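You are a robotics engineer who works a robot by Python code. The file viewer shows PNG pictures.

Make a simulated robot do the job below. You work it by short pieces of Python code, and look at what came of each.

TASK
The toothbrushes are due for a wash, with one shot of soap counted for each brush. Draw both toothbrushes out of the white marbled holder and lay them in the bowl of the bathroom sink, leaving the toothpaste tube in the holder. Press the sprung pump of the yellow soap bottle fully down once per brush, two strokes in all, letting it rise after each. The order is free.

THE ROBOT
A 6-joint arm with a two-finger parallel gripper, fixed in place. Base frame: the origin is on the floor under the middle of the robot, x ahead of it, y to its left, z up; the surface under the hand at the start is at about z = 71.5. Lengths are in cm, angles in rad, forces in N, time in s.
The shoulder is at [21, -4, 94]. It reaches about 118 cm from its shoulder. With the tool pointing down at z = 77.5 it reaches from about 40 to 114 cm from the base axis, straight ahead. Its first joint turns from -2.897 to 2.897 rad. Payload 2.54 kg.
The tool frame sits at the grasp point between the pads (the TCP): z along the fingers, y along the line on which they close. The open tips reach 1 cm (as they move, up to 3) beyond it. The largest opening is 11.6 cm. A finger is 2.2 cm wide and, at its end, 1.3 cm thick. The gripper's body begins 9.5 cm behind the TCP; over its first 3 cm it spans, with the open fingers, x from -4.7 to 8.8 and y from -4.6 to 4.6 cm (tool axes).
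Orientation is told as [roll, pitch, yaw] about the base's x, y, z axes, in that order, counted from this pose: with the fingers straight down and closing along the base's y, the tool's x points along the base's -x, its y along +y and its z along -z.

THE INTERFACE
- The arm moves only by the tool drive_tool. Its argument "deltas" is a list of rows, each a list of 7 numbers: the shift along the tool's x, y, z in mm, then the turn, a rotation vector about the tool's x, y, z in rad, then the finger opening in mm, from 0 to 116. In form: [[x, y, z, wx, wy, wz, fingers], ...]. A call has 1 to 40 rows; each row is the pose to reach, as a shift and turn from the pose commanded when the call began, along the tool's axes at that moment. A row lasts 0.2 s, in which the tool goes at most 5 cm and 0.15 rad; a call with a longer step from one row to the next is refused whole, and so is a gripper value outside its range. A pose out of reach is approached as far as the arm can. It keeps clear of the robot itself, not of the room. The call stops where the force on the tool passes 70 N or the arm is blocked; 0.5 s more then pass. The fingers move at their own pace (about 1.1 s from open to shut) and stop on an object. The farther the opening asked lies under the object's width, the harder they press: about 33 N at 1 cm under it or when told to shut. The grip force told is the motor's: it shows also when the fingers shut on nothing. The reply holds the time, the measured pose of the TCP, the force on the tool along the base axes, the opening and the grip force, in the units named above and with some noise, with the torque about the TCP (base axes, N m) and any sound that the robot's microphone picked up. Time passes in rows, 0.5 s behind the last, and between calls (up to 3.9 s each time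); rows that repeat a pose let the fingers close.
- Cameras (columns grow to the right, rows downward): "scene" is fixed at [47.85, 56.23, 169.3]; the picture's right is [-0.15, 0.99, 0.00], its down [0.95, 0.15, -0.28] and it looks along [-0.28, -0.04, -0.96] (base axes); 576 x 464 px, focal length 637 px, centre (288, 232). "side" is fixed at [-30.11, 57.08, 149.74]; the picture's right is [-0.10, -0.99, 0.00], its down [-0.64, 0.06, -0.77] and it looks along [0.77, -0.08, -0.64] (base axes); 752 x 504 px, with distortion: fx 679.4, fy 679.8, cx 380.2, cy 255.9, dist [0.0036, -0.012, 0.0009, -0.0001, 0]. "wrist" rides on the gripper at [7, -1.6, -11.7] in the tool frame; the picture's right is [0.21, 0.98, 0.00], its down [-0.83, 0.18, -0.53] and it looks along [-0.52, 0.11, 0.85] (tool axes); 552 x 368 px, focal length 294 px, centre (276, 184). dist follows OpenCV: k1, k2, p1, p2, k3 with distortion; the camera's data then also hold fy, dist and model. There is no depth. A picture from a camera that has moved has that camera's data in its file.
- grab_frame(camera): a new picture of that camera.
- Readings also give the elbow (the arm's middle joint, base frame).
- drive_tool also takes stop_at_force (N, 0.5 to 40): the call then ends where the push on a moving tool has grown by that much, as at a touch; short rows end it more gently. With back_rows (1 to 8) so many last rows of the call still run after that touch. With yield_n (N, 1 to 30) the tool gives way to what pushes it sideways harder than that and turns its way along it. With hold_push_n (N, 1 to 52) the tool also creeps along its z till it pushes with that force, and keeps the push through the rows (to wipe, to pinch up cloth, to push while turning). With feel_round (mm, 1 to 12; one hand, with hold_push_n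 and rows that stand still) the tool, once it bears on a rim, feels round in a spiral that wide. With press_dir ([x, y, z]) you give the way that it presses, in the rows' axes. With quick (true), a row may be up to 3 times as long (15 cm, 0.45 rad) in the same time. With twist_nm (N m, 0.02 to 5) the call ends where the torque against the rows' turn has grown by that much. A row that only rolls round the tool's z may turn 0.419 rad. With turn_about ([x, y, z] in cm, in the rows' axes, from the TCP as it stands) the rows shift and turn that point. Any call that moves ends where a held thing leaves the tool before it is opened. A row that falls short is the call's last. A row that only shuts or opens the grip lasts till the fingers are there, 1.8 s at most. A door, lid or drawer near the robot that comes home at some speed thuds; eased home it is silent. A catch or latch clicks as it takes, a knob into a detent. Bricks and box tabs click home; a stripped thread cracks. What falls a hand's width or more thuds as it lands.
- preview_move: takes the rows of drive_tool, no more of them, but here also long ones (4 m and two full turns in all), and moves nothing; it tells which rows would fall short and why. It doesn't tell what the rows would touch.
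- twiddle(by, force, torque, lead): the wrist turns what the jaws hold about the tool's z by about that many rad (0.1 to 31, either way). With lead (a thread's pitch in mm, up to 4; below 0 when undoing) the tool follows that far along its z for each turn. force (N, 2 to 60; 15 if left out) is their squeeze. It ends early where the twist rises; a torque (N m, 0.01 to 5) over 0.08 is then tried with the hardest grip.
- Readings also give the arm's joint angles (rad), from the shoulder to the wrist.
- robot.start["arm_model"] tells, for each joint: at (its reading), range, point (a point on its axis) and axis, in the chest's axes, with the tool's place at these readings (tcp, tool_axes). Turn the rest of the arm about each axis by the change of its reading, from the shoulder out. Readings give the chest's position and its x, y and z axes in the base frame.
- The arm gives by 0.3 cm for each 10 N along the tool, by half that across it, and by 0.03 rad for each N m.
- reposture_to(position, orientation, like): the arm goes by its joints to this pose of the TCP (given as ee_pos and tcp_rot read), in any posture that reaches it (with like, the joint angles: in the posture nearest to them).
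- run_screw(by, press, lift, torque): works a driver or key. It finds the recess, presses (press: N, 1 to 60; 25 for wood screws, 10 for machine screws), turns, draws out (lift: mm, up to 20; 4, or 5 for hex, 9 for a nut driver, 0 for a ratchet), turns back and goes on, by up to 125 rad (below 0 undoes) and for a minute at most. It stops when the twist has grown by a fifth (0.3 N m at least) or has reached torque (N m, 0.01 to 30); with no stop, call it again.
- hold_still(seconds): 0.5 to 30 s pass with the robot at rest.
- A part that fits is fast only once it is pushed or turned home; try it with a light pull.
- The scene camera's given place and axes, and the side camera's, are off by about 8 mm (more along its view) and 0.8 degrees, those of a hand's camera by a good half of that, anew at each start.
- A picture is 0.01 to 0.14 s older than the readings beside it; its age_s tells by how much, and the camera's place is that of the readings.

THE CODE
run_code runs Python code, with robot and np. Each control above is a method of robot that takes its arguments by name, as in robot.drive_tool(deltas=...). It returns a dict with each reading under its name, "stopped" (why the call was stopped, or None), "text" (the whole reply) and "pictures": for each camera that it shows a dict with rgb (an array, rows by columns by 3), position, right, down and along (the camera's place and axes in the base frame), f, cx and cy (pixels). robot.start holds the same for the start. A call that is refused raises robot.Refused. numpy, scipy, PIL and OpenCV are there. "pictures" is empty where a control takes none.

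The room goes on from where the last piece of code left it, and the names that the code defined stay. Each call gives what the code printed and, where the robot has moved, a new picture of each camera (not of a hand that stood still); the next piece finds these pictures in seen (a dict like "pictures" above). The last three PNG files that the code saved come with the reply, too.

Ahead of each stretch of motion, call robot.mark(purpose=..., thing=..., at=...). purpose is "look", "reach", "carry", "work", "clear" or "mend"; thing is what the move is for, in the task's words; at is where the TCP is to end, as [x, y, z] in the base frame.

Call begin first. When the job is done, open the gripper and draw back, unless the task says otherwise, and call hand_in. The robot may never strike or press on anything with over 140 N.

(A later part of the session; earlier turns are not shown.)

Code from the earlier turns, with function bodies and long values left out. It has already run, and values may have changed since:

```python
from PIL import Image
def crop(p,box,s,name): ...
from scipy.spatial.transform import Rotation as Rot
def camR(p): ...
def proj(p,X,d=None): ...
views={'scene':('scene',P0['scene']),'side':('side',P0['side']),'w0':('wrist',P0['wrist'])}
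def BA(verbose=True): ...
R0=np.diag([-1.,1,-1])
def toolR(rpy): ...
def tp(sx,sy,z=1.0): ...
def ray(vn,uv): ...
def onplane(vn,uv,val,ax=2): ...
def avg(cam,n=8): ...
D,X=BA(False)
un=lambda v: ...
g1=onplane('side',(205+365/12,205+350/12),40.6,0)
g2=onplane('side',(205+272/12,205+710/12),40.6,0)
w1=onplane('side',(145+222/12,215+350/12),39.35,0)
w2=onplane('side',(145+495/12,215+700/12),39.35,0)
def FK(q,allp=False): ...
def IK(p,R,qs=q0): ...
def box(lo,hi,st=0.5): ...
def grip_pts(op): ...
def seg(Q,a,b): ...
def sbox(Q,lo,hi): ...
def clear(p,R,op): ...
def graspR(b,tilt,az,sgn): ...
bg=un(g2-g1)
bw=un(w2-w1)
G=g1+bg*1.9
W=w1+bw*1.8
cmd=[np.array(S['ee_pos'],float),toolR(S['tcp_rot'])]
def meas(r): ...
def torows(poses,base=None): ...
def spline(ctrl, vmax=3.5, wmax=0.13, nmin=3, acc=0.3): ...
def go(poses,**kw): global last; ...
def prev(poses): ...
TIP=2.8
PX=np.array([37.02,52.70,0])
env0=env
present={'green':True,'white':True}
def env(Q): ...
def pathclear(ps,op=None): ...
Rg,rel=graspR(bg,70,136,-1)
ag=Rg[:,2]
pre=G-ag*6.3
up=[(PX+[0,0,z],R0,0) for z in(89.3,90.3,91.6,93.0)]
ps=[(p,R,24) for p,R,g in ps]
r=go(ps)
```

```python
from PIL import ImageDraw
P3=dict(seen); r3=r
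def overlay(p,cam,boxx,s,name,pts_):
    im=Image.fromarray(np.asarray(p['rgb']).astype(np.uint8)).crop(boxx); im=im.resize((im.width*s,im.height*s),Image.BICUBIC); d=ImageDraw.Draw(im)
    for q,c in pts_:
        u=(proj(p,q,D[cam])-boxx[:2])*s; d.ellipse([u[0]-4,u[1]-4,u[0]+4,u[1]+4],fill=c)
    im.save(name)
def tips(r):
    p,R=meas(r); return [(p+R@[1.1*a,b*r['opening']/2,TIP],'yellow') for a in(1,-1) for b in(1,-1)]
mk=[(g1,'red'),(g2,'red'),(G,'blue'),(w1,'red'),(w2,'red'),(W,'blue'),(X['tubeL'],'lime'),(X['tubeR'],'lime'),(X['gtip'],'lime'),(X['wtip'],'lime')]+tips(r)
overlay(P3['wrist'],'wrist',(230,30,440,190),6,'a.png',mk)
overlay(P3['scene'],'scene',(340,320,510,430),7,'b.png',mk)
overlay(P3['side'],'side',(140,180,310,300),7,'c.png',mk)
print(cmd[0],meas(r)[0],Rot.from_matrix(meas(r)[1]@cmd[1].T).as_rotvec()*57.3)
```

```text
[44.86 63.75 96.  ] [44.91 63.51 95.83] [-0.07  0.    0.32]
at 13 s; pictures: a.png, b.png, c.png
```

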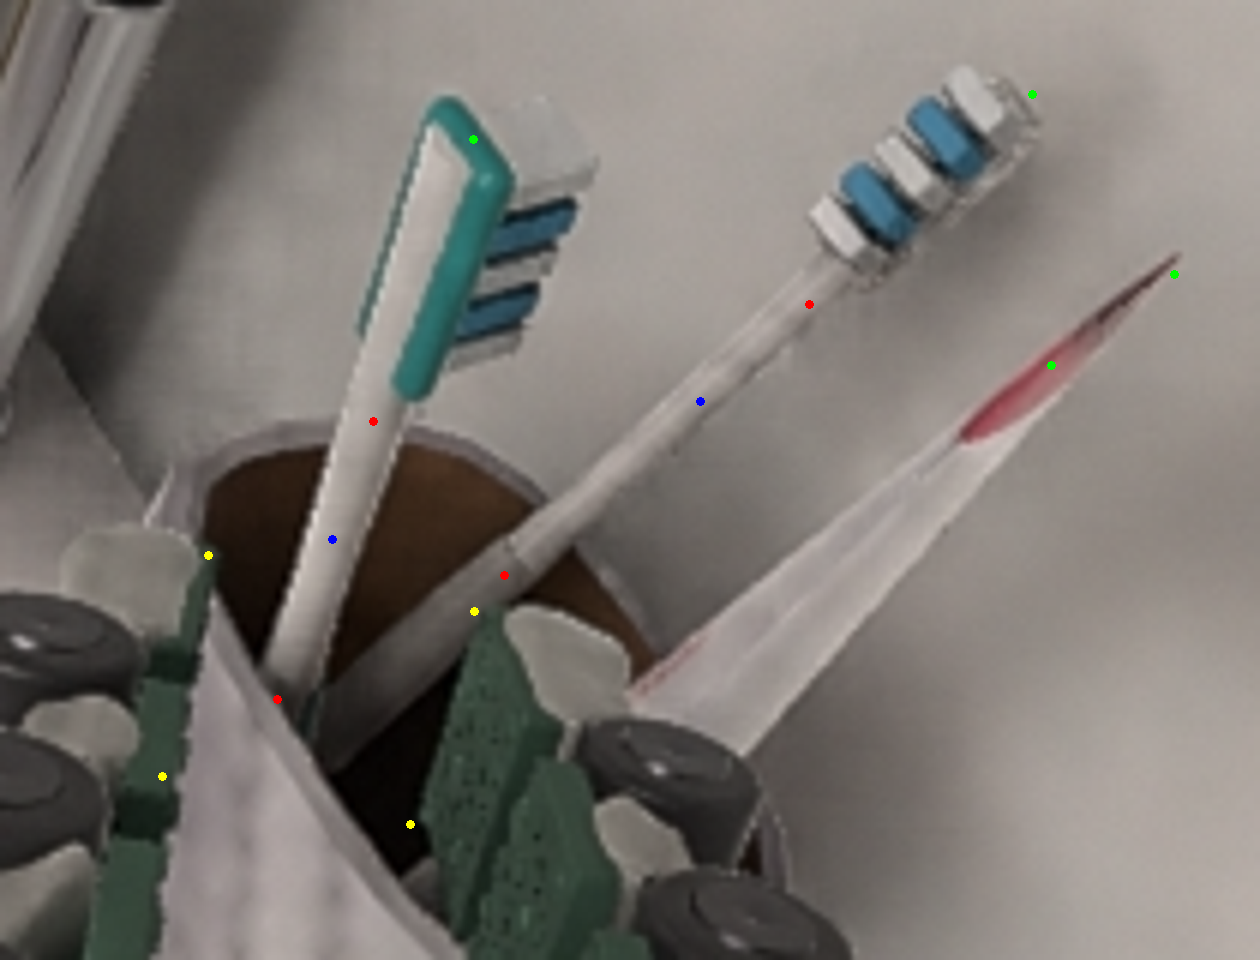

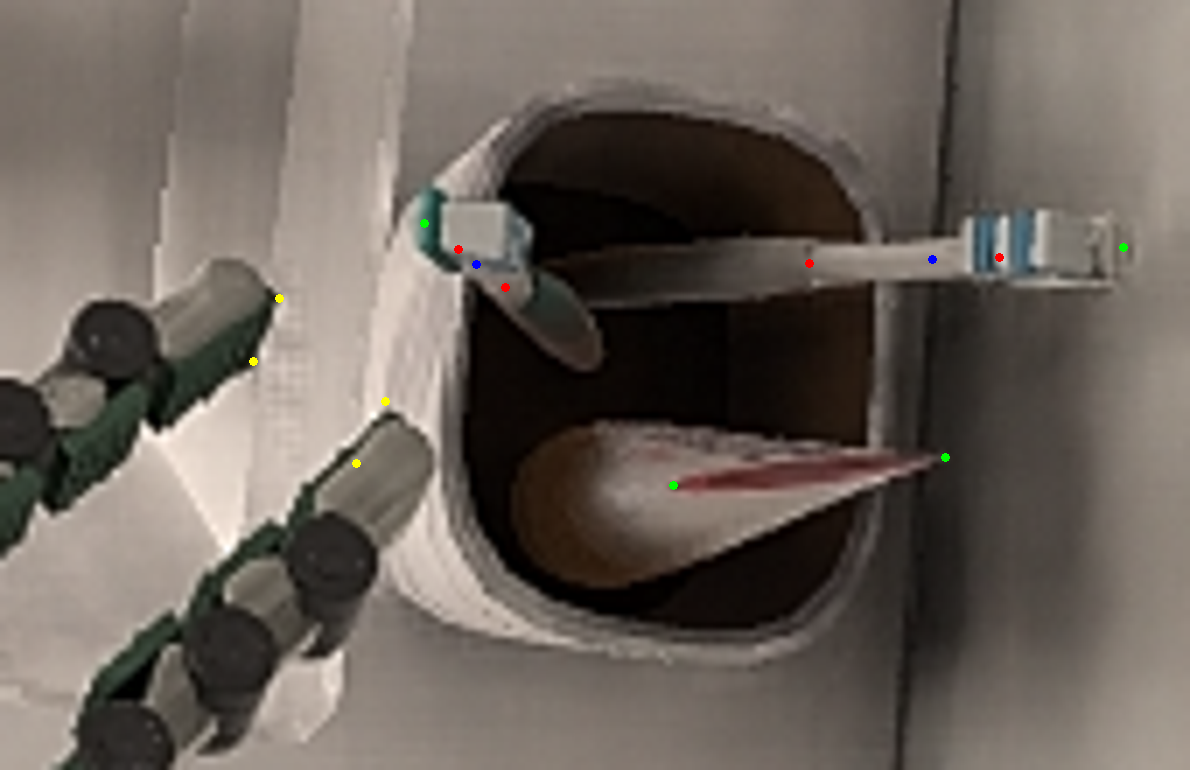

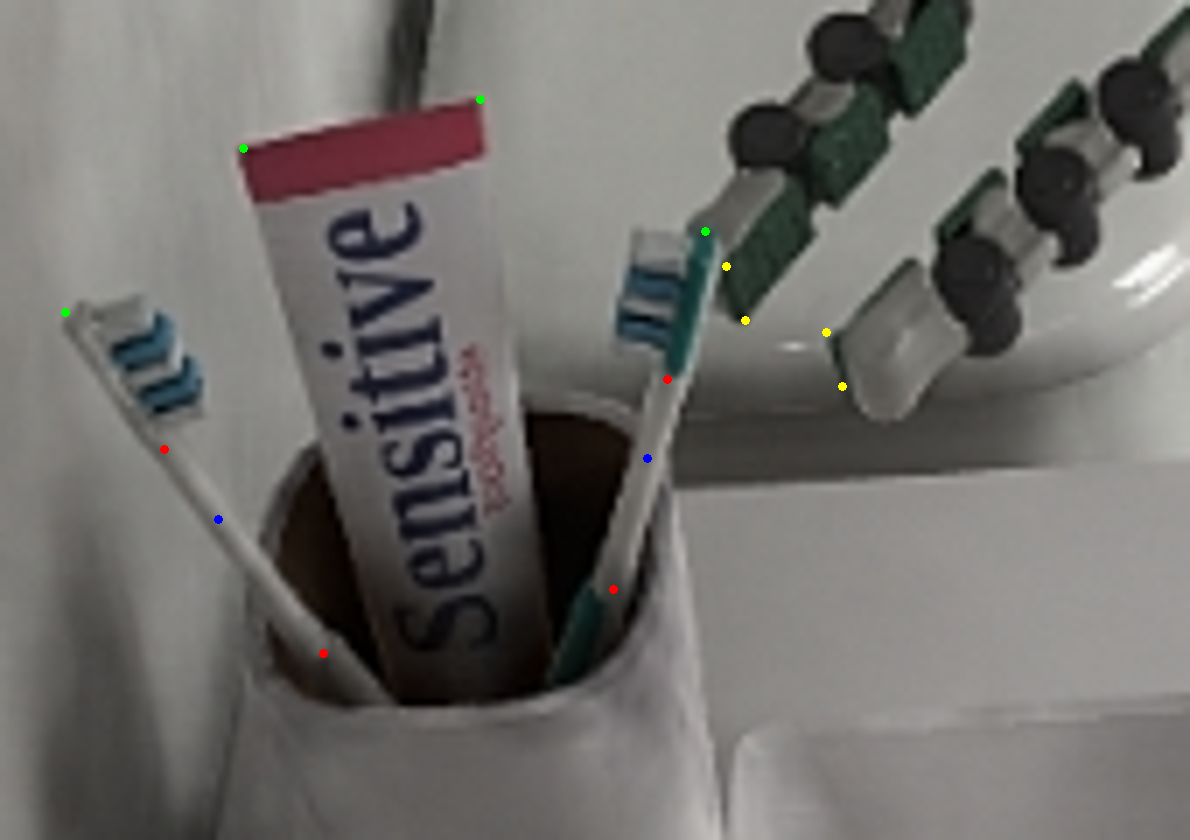

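```python
bg2=un(bg+0.015*Rg[:,1])
Rg2,rel=graspR(bg2,70,136,-1)
pg=G-1.95*ag+0.09*Rg[:,1]+[0,0,0.12]
ps=spline([(cmd[0],cmd[1],24),(pg,Rg2,24)],vmax=1.5)
robot.mark(purpose='reach',thing='green toothbrush',at=pg.tolist())
r=go(ps+[(pg,Rg2,0)])
```

```text
time: 15.9
ee_pos: [42.1, 66.51, 94.7]
tcp_rot: [0.668, 1.123, -0.048]
contact_force: [0.1, 0.0, -0.1]
torque: [-0.03, 0.0, -0.03]
opening: 1.0
grip_force: 33.3
joint angles: [-0.956, 0.661, 0.0, 2.313, 1.225, 1.428, 1.335]
elbow: [36.9, 18.27, 129.2]
joints allow a turn about the tool's z of: [1.571, -4.189]
chest position: [20.32, 0.13, 94.33]
chest axes: [[1.0, 0.0, 0.0069], [0.0, 1.0, -0.0019], [-0.0069, 0.0019, 1.0]]
at 16 s; pictures: scene, wrist, side
```

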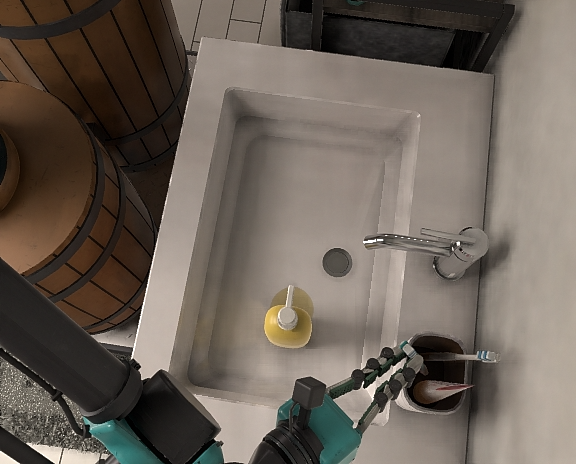

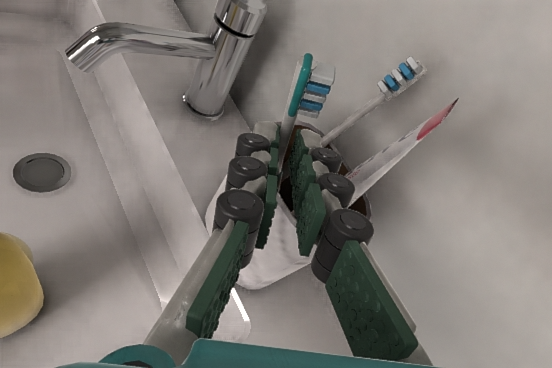

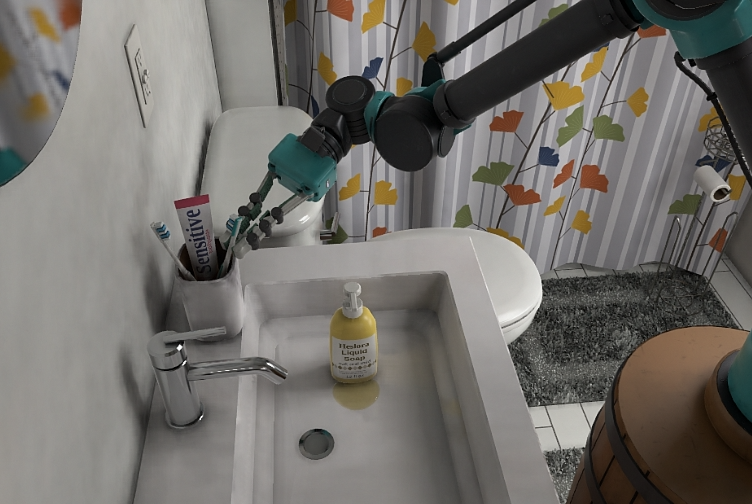

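```python
P4=dict(seen); r4=r
mk=[(g1,'red'),(g2,'red'),(G,'blue'),(w1,'red'),(w2,'red'),(W,'blue')]+tips(r)
overlay(P4['wrist'],'wrist',(230,30,440,190),6,'a.png',mk)
overlay(P4['scene'],'scene',(340,320,510,430),7,'b.png',mk)
overlay(P4['side'],'side',(140,180,310,300),7,'c.png',mk)
```

```text
at 16 s; pictures: a.png, b.png, c.png
```

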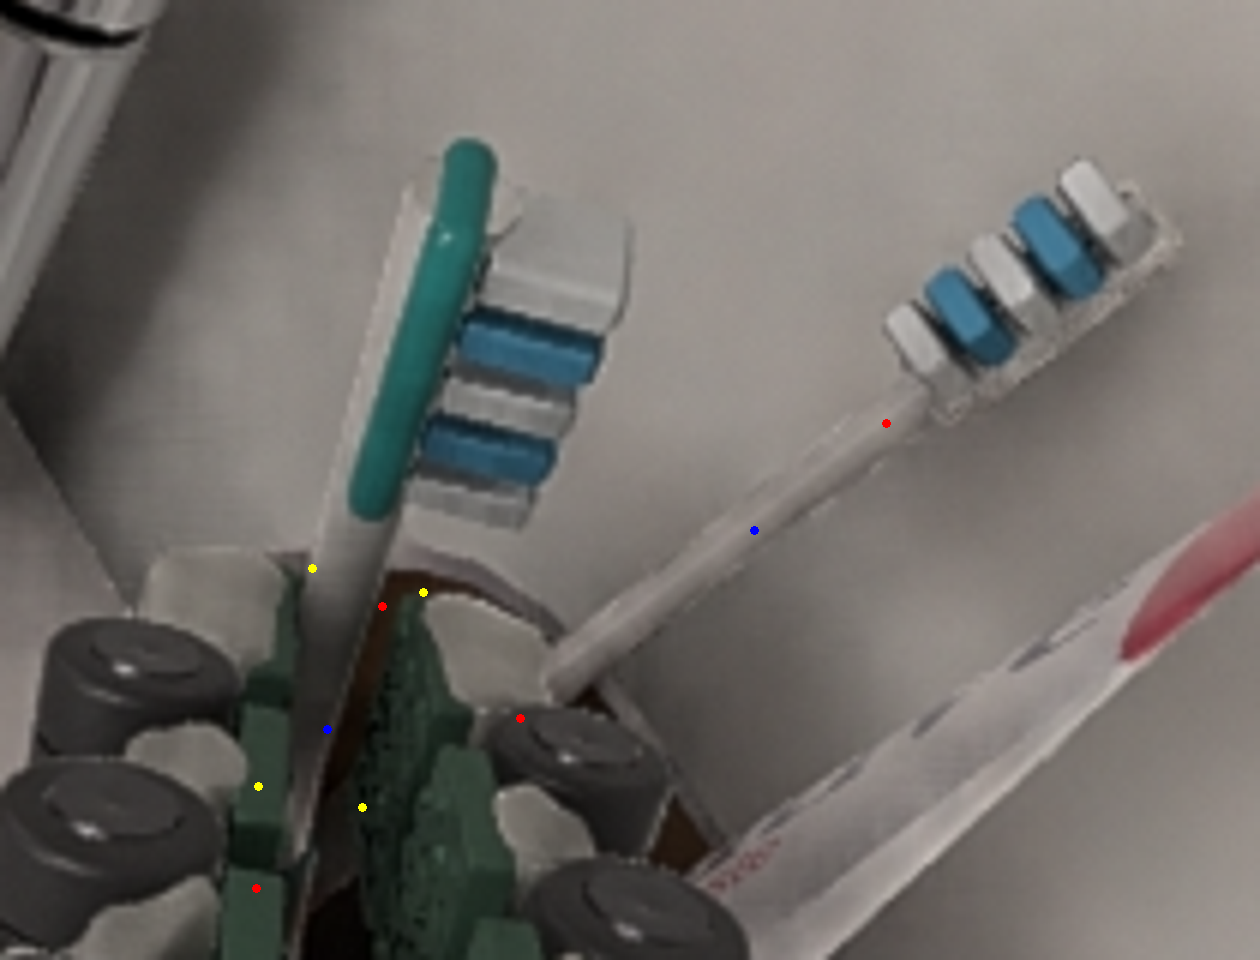

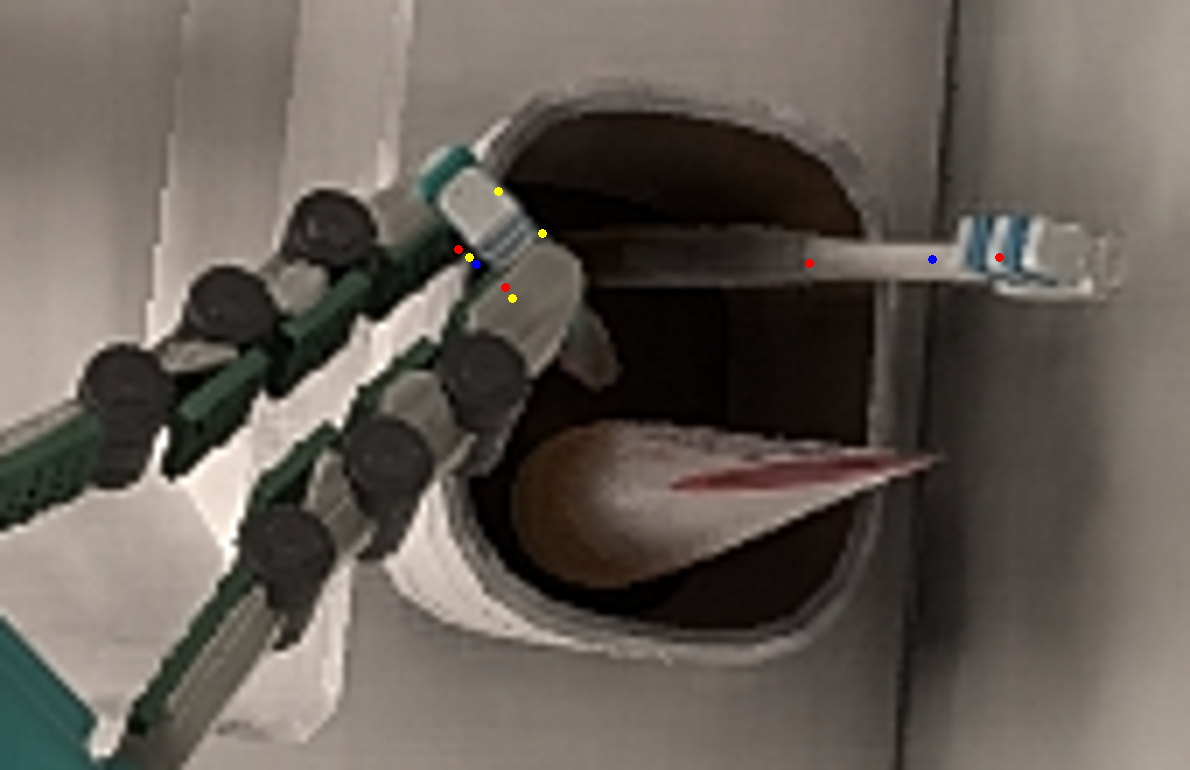

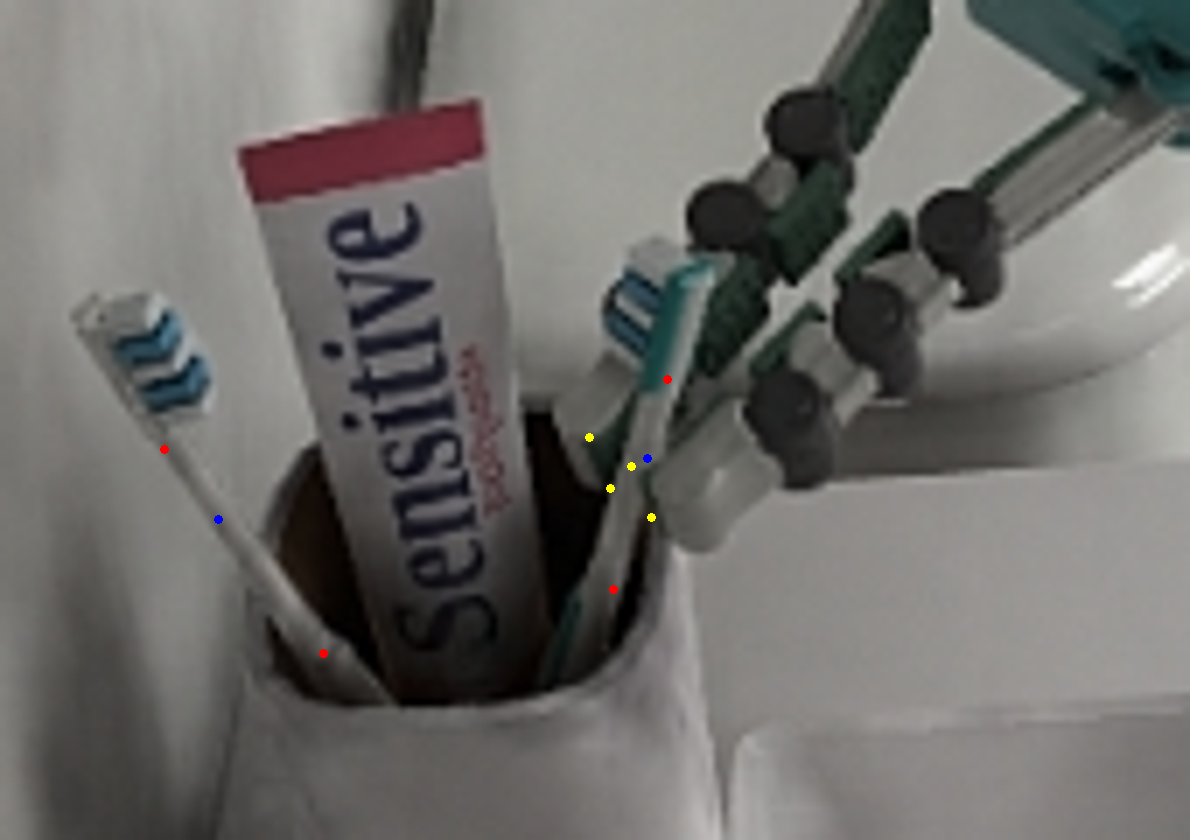

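```python
views['w4']=('wrist',P4['wrist'])
def tri(*oo):
    A_=np.zeros((3,3));b_=np.zeros(3)
    for vn,uv in oo:
        o,v=ray(vn,uv); M=np.eye(3)-np.outer(v,v); A_+=M; b_+=M@o
    return np.linalg.solve(A_,b_)
wq=lambda a,b:(230+a/6,30+b/6); sq=lambda a,b:(340+a/7,320+b/7); dq=lambda a,b:(140+a/7,180+b/7)
p,R=meas(r4); T=lambda q:R.T@(q-p)
tip=tri(('w4',wq(459,195)),('scene',sq(445,172)),('side',dq(700,268))); print(tip,T(tip))
def plane(vn,u1,u2):
    o,a=ray(vn,u1); o,b=ray(vn,u2); return o,un(np.cross(a,b))
def hit(vn,uv,pl):
    o,v=ray(vn,uv); return o+v*((pl[0]-o)@pl[1])/(v@pl[1])
pl=plane('w4',wq(357,550),wq(322,700))
for uv in[(655,400),(640,460),(622,520),(603,580),(580,650)]:
    q=hit('side',dq(*uv),pl); print(q,T(q))
q=onplane('scene',sq(603,385),80.7); print('end',q,T(q),np.linalg.norm(q-tip))
print(T(G))
crop(P4['side'],(205,205,270,285),13,'a.png')
```

```text
[39.73 66.35 98.78] [ 4.7  -0.44  0.12]
[39.94 67.45 95.7 ] [ 1.85 -0.3   1.74]
[40.23 67.95 94.11] [ 0.31 -0.19  2.41]
[40.45 68.49 92.54] [-1.19 -0.06  3.15]
[40.65 69.07 90.95] [-2.7   0.07  3.93]
[40.86 69.77 89.07] [-4.47  0.22  4.88]
end [41.17 72.64 80.7 ] [-12.09   0.33   9.39] 19.193765497420607
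[-0.09 -0.1   2.19]
at 16 s; pictures: a.png
```

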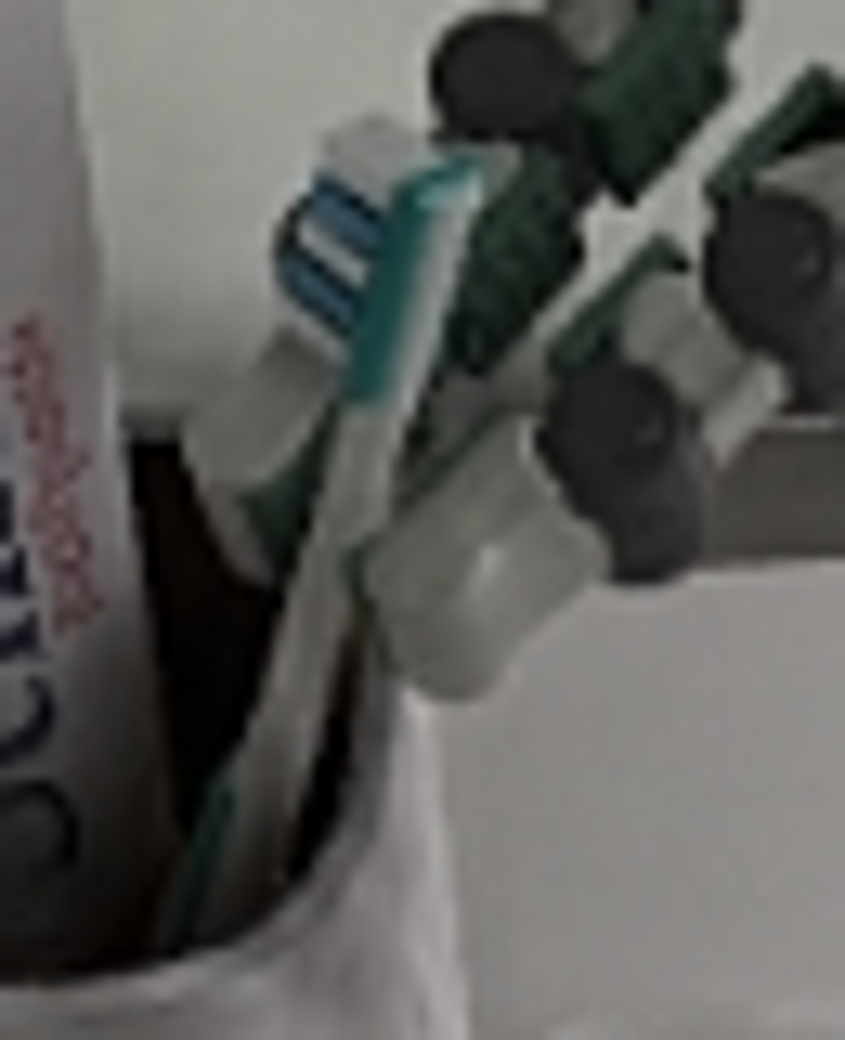

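```python
present['green']=False
gt_tip=T(tip); gt_end=np.array([-12.09,0.33,9.39])
pl_=cmd[0]+un([-0.04,-0.22,0.975])*13.5
ps=spline([(cmd[0],cmd[1],0),(pl_,cmd[1],0)],vmax=1.7)
print(pathclear(ps,1.0)); prev(ps)
robot.mark(purpose='carry',thing='green toothbrush',at=pl_.tolist())
r=go(ps)
```

```text
{'wall': 9.2, 'counter': 12.9, 'holder': 1.6, 'faucet': 13.0, 'bottle': 10.3, 'tube': 1.3, 'white': 5.1}
every row is in reach
time: 18.4
ee_pos: [41.5, 63.63, 107.69]
tcp_rot: [0.666, 1.121, -0.049]
contact_force: [0.8, -0.1, 0.3]
torque: [-0.01, -0.01, 0.0]
opening: 1.0
grip_force: 33.0
joint angles: [-0.937, 0.442, 0.0, 2.063, 1.223, 1.447, 1.328]
elbow: [32.23, 10.97, 134.16]
joints allow a turn about the tool's z of: [1.571, -4.189]
chest position: [20.32, 0.1, 94.34]
chest axes: [[1.0, 0.0, 0.0069], [0.0, 1.0, -0.0015], [-0.0069, 0.0015, 1.0]]
at 18 s; pictures: scene, wrist, side
```

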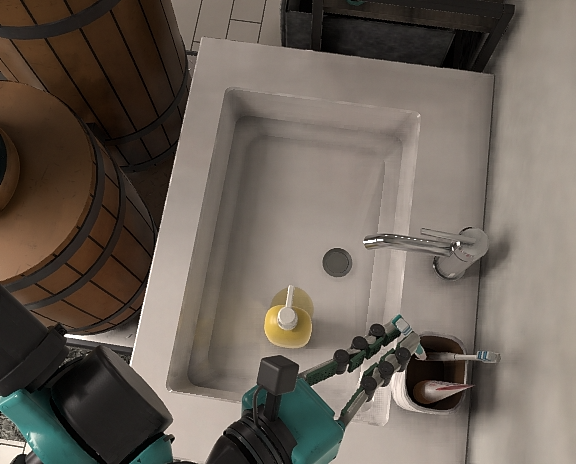

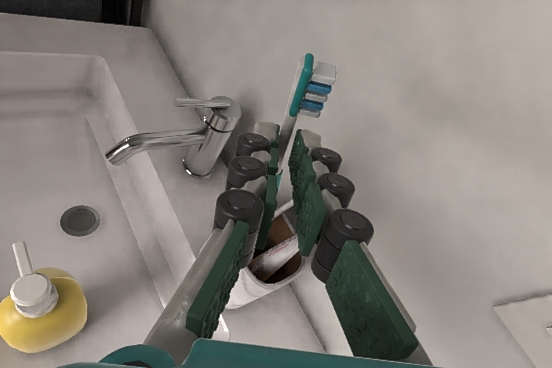

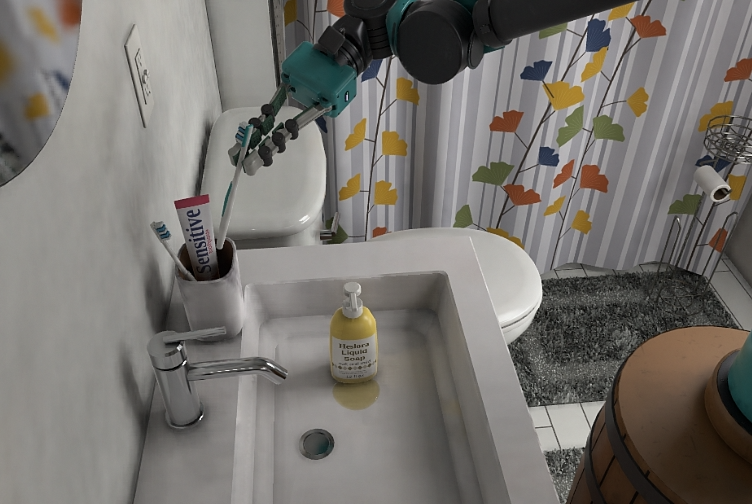

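```python
def tiltR(yaw,tl):  # tool z leans toward the tool's -x by tl
    return Rot.from_euler('z',yaw,degrees=True).as_matrix()@Rot.from_euler('y',-tl,degrees=True).as_matrix()@R0
def mix(Ra,Rb,u): return Rot.from_rotvec(u*Rot.from_matrix(Rb@Ra.T).as_rotvec()).as_matrix()@Ra
def brushclear(ps,a,b):
    L=np.linspace(a,b,40); cs=[{k:v.min()-.7 for k,v in env(L@R.T+p).items()} for p,R,g in ps]
    return {k:round(float(min(c[k] for c in cs)),1) for k in cs[0]}
Rp=tiltR(0,28); pp_=np.array([20.8,45.5,76.5])
print(Rp,pp_+Rp@gt_end,pp_+Rp@gt_tip)
ps=spline([(cmd[0],cmd[1],0),(cmd[0]+[-5,-8,0.5],mix(cmd[1],Rp,0.15),0),(pp_+[1,0,16],Rp,0),(pp_,Rp,0)],vmax=3.5)
print(len(ps),pathclear(ps,1.0),brushclear(ps,gt_tip,gt_end),clear(pp_-[0,0,2],Rp,3)); prev(ps)
print(np.array([p+R@gt_end for p,R,g in ps]))
p,R=meas(r)
overlay(seen['side'],'side',(190,100,320,270),6,'c.png',[(p+R@gt_end,'red'),(p+R@gt_tip,'red')])
```

```text
[[-0.88  0.    0.47]
 [ 0.    1.    0.  ]
 [-0.47  0.   -0.88]] [35.88 45.83 73.89] [16.71 45.06 74.19]
19 {'wall': 12.7, 'counter': 4.3, 'holder': 14.9, 'faucet': 11.8, 'bottle': 7.5, 'tube': 8.4, 'white': 12.0} {'wall': 9.2, 'counter': 6.9, 'holder': 1.9, 'faucet': 13.3, 'bottle': 0.6, 'tube': 2.7, 'white': 4.7} {'wall': 28.8, 'counter': 3.4, 'holder': 24.4, 'faucet': 11.9, 'bottle': 11.3, 'tube': 30.4, 'white': 30.5}
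every row is in reach
[[40.38 69.09 93.76]
 [40.01 66.97 93.52]
 [39.63 63.83 92.86]
 [39.47 61.08 92.09]
 [39.45 58.73 91.34]
 [39.5  56.67 90.68]
 [39.57 54.86 90.12]
 [39.63 53.26 89.68]
 [39.63 51.85 89.36]
 [39.54 50.59 89.07]
 [39.29 49.42 88.62]
 [38.86 48.35 87.84]
 [38.23 47.4  86.49]
 [37.56 46.72 84.59]
 [36.95 46.27 82.22]
 [36.45 45.99 79.46]
 [36.09 45.86 76.53]
 [35.93 45.83 74.56]
 [35.88 45.83 73.89]]
at 18 s; pictures: scene, wrist, side, c.png
```

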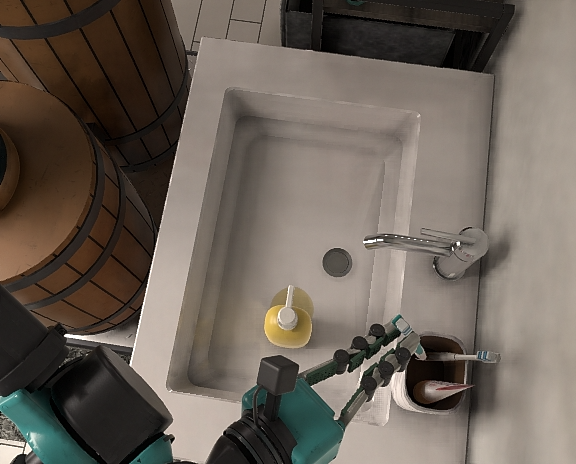

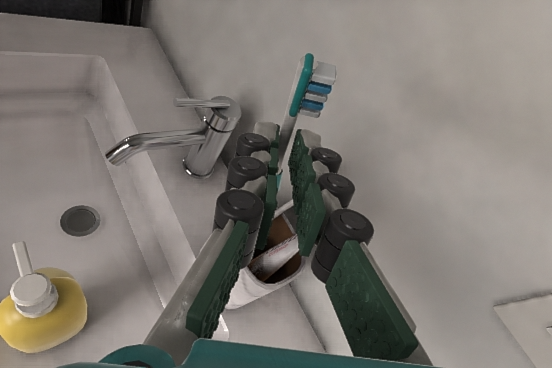

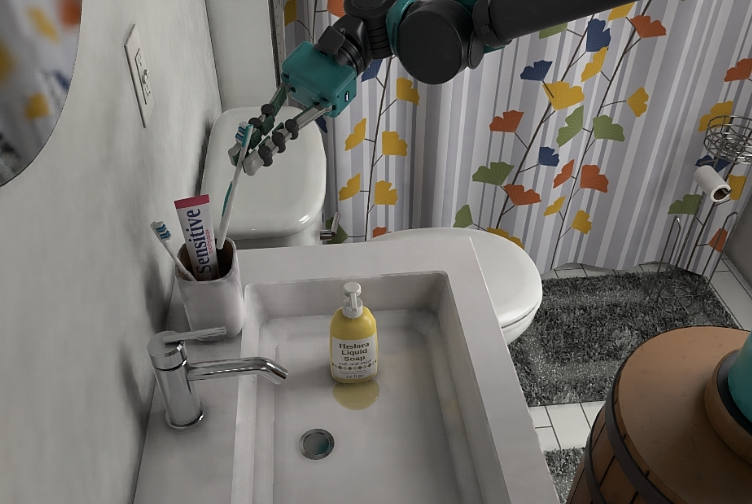

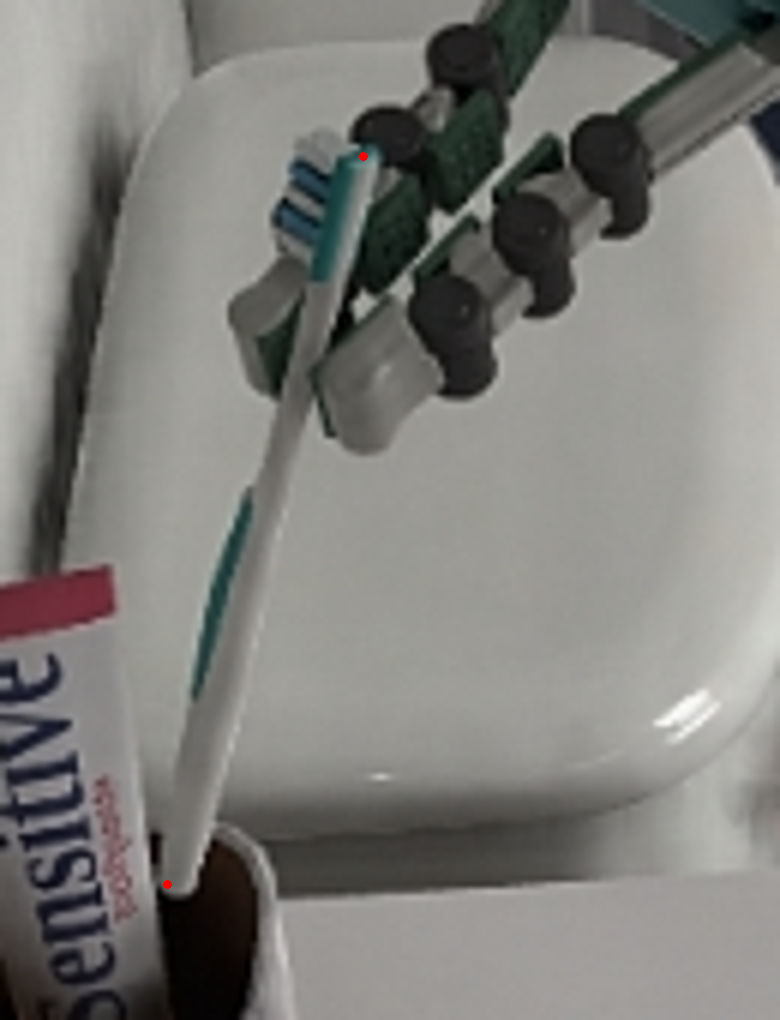

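```python
pp_=np.array([20.8,45.7,76.5])
ps=spline([(cmd[0],cmd[1],0),(cmd[0]+[-5.5,-8,1.5],mix(cmd[1],Rp,0.2),0),(pp_+[0,0,21],Rp,0),(pp_,Rp,0)],vmax=3.5)
bc=brushclear(ps,gt_tip,gt_end); print(len(ps),pathclear(ps,1.0),bc)
assert bc['bottle']>2.4
robot.mark(purpose='carry',thing='green toothbrush',at=[20.8,45.7,74.7])
r=go(ps)
```

```text
20 {'wall': 12.7, 'counter': 4.5, 'holder': 14.9, 'faucet': 11.6, 'bottle': 9.2, 'tube': 8.5, 'white': 12.0} {'wall': 9.2, 'counter': 7.1, 'holder': 1.9, 'faucet': 13.3, 'bottle': 2.3, 'tube': 2.7, 'white': 4.8}
Traceback (most recent call last):
  File "code22", line 5, in <module>
    assert bc['bottle']>2.4
           ^^^^^^^^^^^^^^^^
AssertionError
at 18 s; pictures: none, as the robot has not moved
```

```python
robot.mark(purpose='carry',thing='green toothbrush',at=[20.8,45.7,74.7])
r=go(ps)
```

```text
time: 22.8
ee_pos: [20.92, 45.49, 76.26]
tcp_rot: [-0.002, -0.491, 0.002]
contact_force: [-0.8, 0.4, -0.8]
torque: [0.02, -0.03, 0.01]
opening: 1.0
grip_force: 32.8
joint angles: [-1.789, 0.52, 0.0, 2.655, -0.473, 1.67, 1.765]
elbow: [16.24, 17.72, 132.67]
joints allow a turn about the tool's z of: [1.222, -4.712]
chest position: [20.27, 0.1, 94.35]
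chest axes: [[1.0, 0.0, 0.0074], [0.0, 1.0, -0.0016], [-0.0074, 0.0016, 1.0]]
at 23 s; pictures: scene, wrist, side
```

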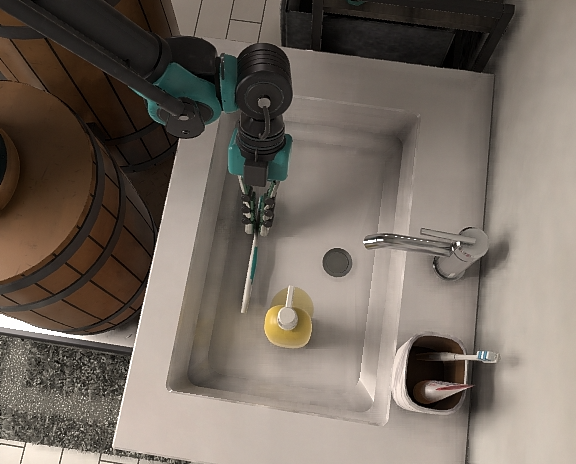

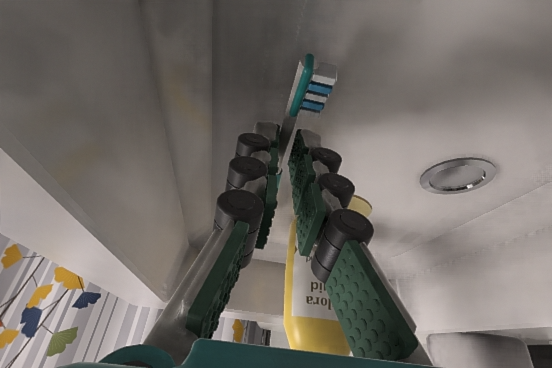

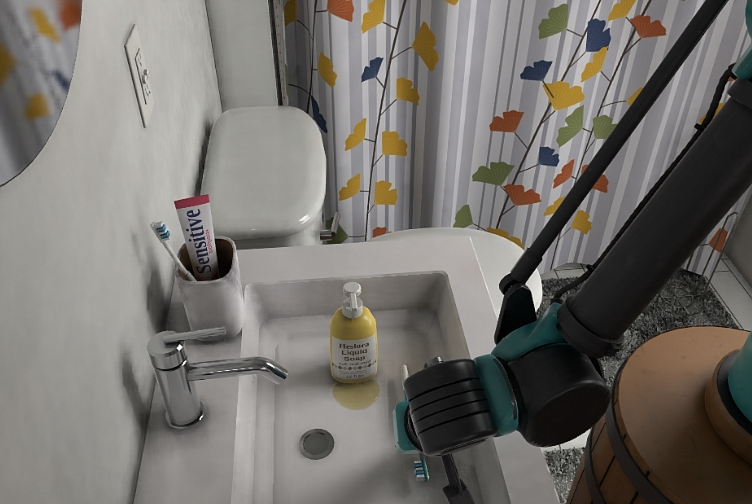

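```python
robot.mark(purpose='carry',thing='green toothbrush',at=[20.8,45.7,74.6])
r=go([(np.array([20.8,45.7,z]),Rp,0) for z in(76.1,75.7,75.35,75.05,74.8,74.6)],stop_at_force=3)
```

```text
time: 24.4
ee_pos: [20.91, 45.64, 74.43]
tcp_rot: [-0.002, -0.5, 0.003]
contact_force: [-1.1, 0.3, 3.7]
torque: [0.0, -0.37, 0.05]
opening: 1.0
grip_force: 33.0
joint angles: [-1.792, 0.567, 0.0, 2.702, -0.483, 1.674, 1.765]
elbow: [15.74, 19.2, 131.47]
joints allow a turn about the tool's z of: [1.222, -4.712]
chest position: [20.27, 0.1, 94.35]
chest axes: [[1.0, 0.0, 0.0075], [0.0, 1.0, -0.0016], [-0.0075, 0.0016, 1.0]]
at 24 s; pictures: scene, wrist, side
```

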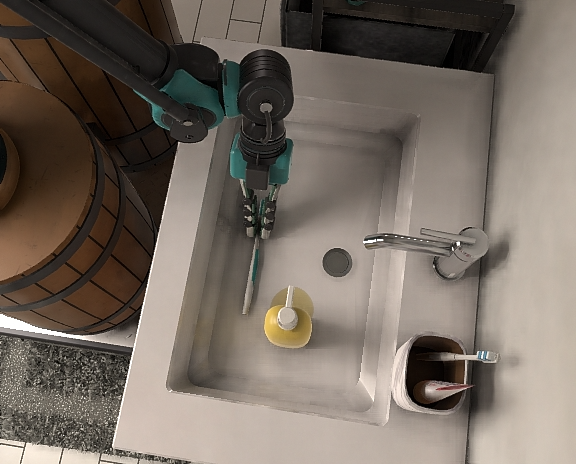

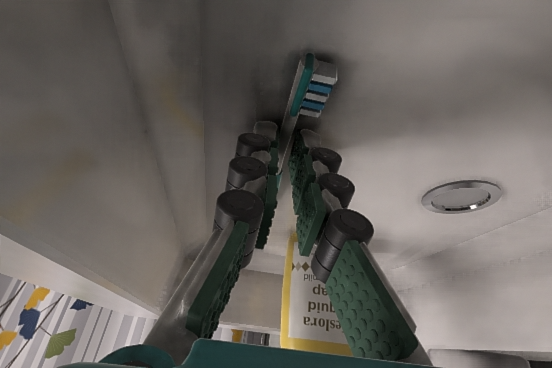

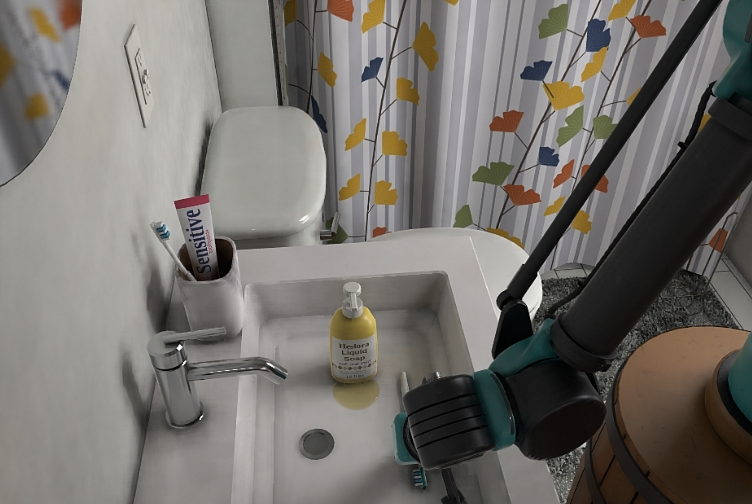

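```python
P5=dict(seen)
mk=[(w1,'red'),(w2,'red'),(W,'blue'),(X['wtip'],'lime'),(X['tubeL'],'lime'),(X['tubeR'],'lime')]
overlay(P5['scene'],'scene',(390,320,510,420),9,'b.png',mk)
overlay(P5['side'],'side',(140,190,250,290),9,'c.png',mk)
for tl,az in[(40,65),(42,70),(45,70),(45,75),(45,65),(50,70)]:
    R,rel=graspR(bw,tl,az,1); p=W-R[:,2]*2.0
    print(tl,az,round(rel),IK(p,R),clear(p,R,2.4))
```

```text
40 65 60 [-1.4   0.45 -0.    1.54 -0.33  0.55  0.31] {'wall': 1.6, 'counter': 12.7, 'holder': 1.3, 'faucet': 7.4, 'bottle': 10.5, 'tube': 0.7, 'white': 0.4}
42 70 62 [-1.38  0.44 -0.    1.58 -0.23  0.47  0.18] {'wall': 1.7, 'counter': 12.8, 'holder': 1.3, 'faucet': 7.8, 'bottle': 9.9, 'tube': 0.6, 'white': 0.5}
45 70 65 [-1.38  0.43  0.    1.61 -0.29  0.4   0.25] {'wall': 1.7, 'counter': 12.7, 'holder': 1.3, 'faucet': 7.4, 'bottle': 9.1, 'tube': 0.6, 'white': 0.6}
45 75 65 [-1.35  0.42  0.    1.62 -0.09  0.37  0.01] {'wall': 1.8, 'counter': 12.8, 'holder': 1.3, 'faucet': 8.2, 'bottle': 9.1, 'tube': 0.5, 'white': 0.6}
45 65 64 [-1.41  0.43  0.    1.6  -0.46  0.44  0.45] {'wall': 1.5, 'counter': 12.7, 'holder': 1.3, 'faucet': 6.7, 'bottle': 9.3, 'tube': 0.7, 'white': 0.5}
50 70 70 [-1.38  0.41 -0.    1.67 -0.47  0.28  0.43] {'wall': 1.7, 'counter': 12.7, 'holder': 1.3, 'faucet': 6.9, 'bottle': 8.0, 'tube': 0.6, 'white': 0.6}
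at 24 s; pictures: b.png, c.png
```

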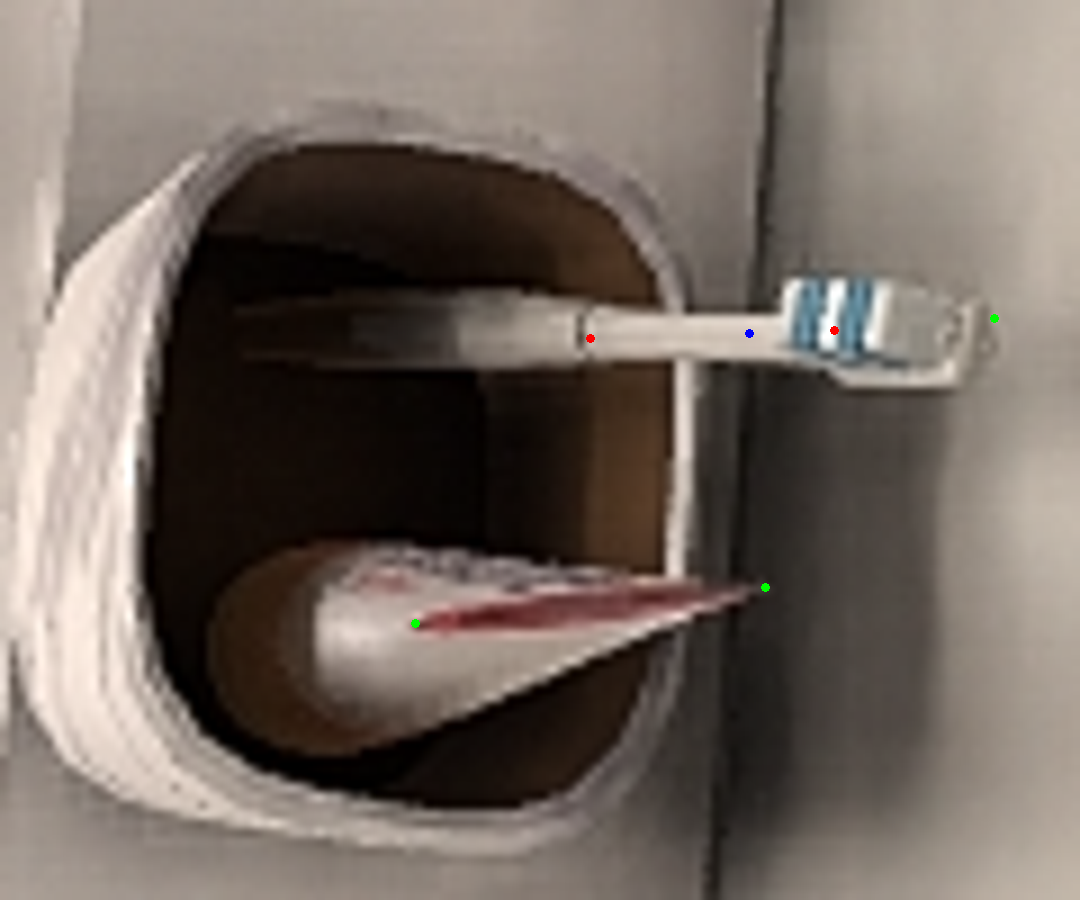

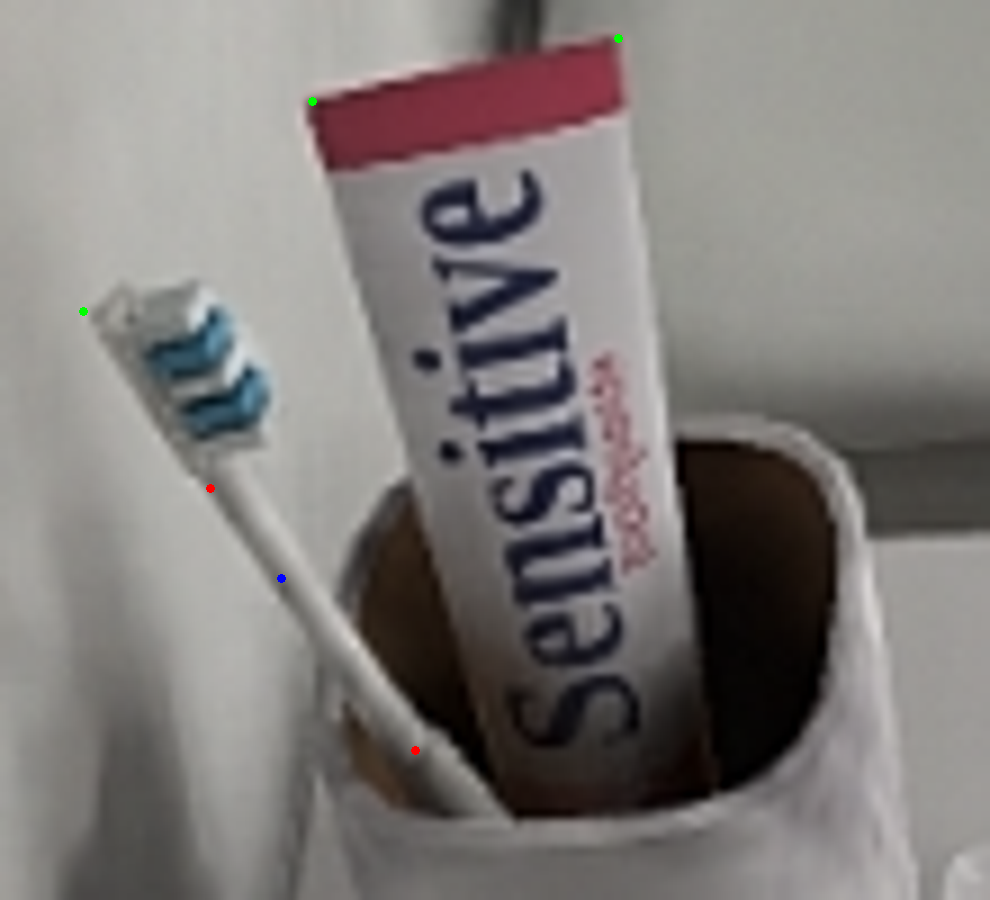

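```python
sq=lambda a,b:(390+a/9,320+b/9); dq=lambda a,b:(140+a/9,190+b/9)
pl=plane('scene',sq(300,328),sq(970,342))
wt=hit('side',dq(105,303),pl); w1=hit('side',dq(220,482),pl); w2=hit('side',dq(422,748),pl)
bw=un(w2-wt); W=w1+bw*1.7; print(wt,w1,w2,bw,un(w2-w1),W,onplane('scene',sq(238,330),80.8))
Rw,rel=graspR(bw,43,69,1); aw=Rw[:,2]; print(rel,clear(W-aw*1.9,Rw,2.3))
prew=W-aw*7.0
rel_=[(cmd[0],Rp,26)]
up=spline([(cmd[0],Rp,26),(cmd[0]+[0,0,17],Rp,24),(prew-aw*9+[-2,0,0],Rw,23),(prew,Rw,23)],vmax=3.8)
print(len(up),pathclear(up)); prev(rel_+up)
q=IK(*cmd)
for p,R,g in up:
    q=IK(p,R,q); print(p,q)
print(pathclear(spline([(prew,Rw,23),(W-aw*1.9,Rw,23)],vmax=.5)))
```

```text
[39.6  76.91 98.78] [39.47 75.95 95.7 ] [39.31 74.03 90.75] [-0.03 -0.34 -0.94] [-0.03 -0.36 -0.93] [39.41 75.38 94.1 ] [38.91 71.05 80.8 ]
62.28721542761807 {'wall': 1.6, 'counter': 12.8, 'holder': 1.4, 'faucet': 7.5, 'bottle': 9.5, 'tube': 0.6, 'white': 0.4}
17 {'wall': 4.8, 'counter': 3.9, 'holder': 5.1, 'faucet': 7.2, 'bottle': 7.2, 'tube': 2.2, 'white': 1.9}
every row is in reach
[20.8  45.7  75.34] [-1.8   0.43  0.    2.01 -0.59  0.97  2.19]
[20.85 45.78 77.56] [-1.8   0.39  0.    2.01 -0.58  1.    2.16]
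[21.06 46.09 81.03] [-1.8   0.33  0.    1.99 -0.56  1.05  2.1 ]
[21.48 46.74 84.63] [-1.79  0.28 -0.    1.98 -0.57  1.1   2.03]
[22.14 47.75 88.11] [-1.79  0.23 -0.    1.95 -0.58  1.12  1.94]
[23.06 49.17 91.37] [-1.77  0.19 -0.    1.93 -0.6   1.13  1.82]
[24.24 50.98 94.26] [-1.75  0.16 -0.    1.91 -0.63  1.1   1.69]
[25.46 52.85 96.46] [-1.72  0.14 -0.    1.89 -0.65  1.05  1.55]
[26.68 54.73 98.15] [-1.69  0.13 -0.    1.88 -0.66  0.99  1.41]
[27.92 56.62 99.52] [-1.65  0.12 -0.    1.86 -0.66  0.91  1.27]
[ 29.25  58.64 100.72] [-1.61  0.12 -0.    1.84 -0.63  0.83  1.11]
[ 30.71  60.85 101.7 ] [-1.56  0.13 -0.    1.82 -0.59  0.75  0.93]
[ 32.41  63.37 102.31] [-1.51  0.16 -0.    1.78 -0.5   0.66  0.72]
[ 34.45  66.35 102.17] [-1.45  0.21 -0.    1.73 -0.39  0.58  0.49]
[ 36.32  69.01 100.95] [-1.41  0.28 -0.    1.68 -0.3   0.53  0.33]
[37.38 70.48 99.7 ] [-1.4   0.32 -0.    1.65 -0.27  0.5   0.28]
[37.7  70.92 99.22] [-1.39  0.33 -0.    1.65 -0.27  0.5   0.28]
{'wall': 1.6, 'counter': 12.8, 'holder': 1.4, 'faucet': 7.5, 'bottle': 9.5, 'tube': 0.6, 'white': 0.4}
at 24 s; pictures: scene, wrist, side
```

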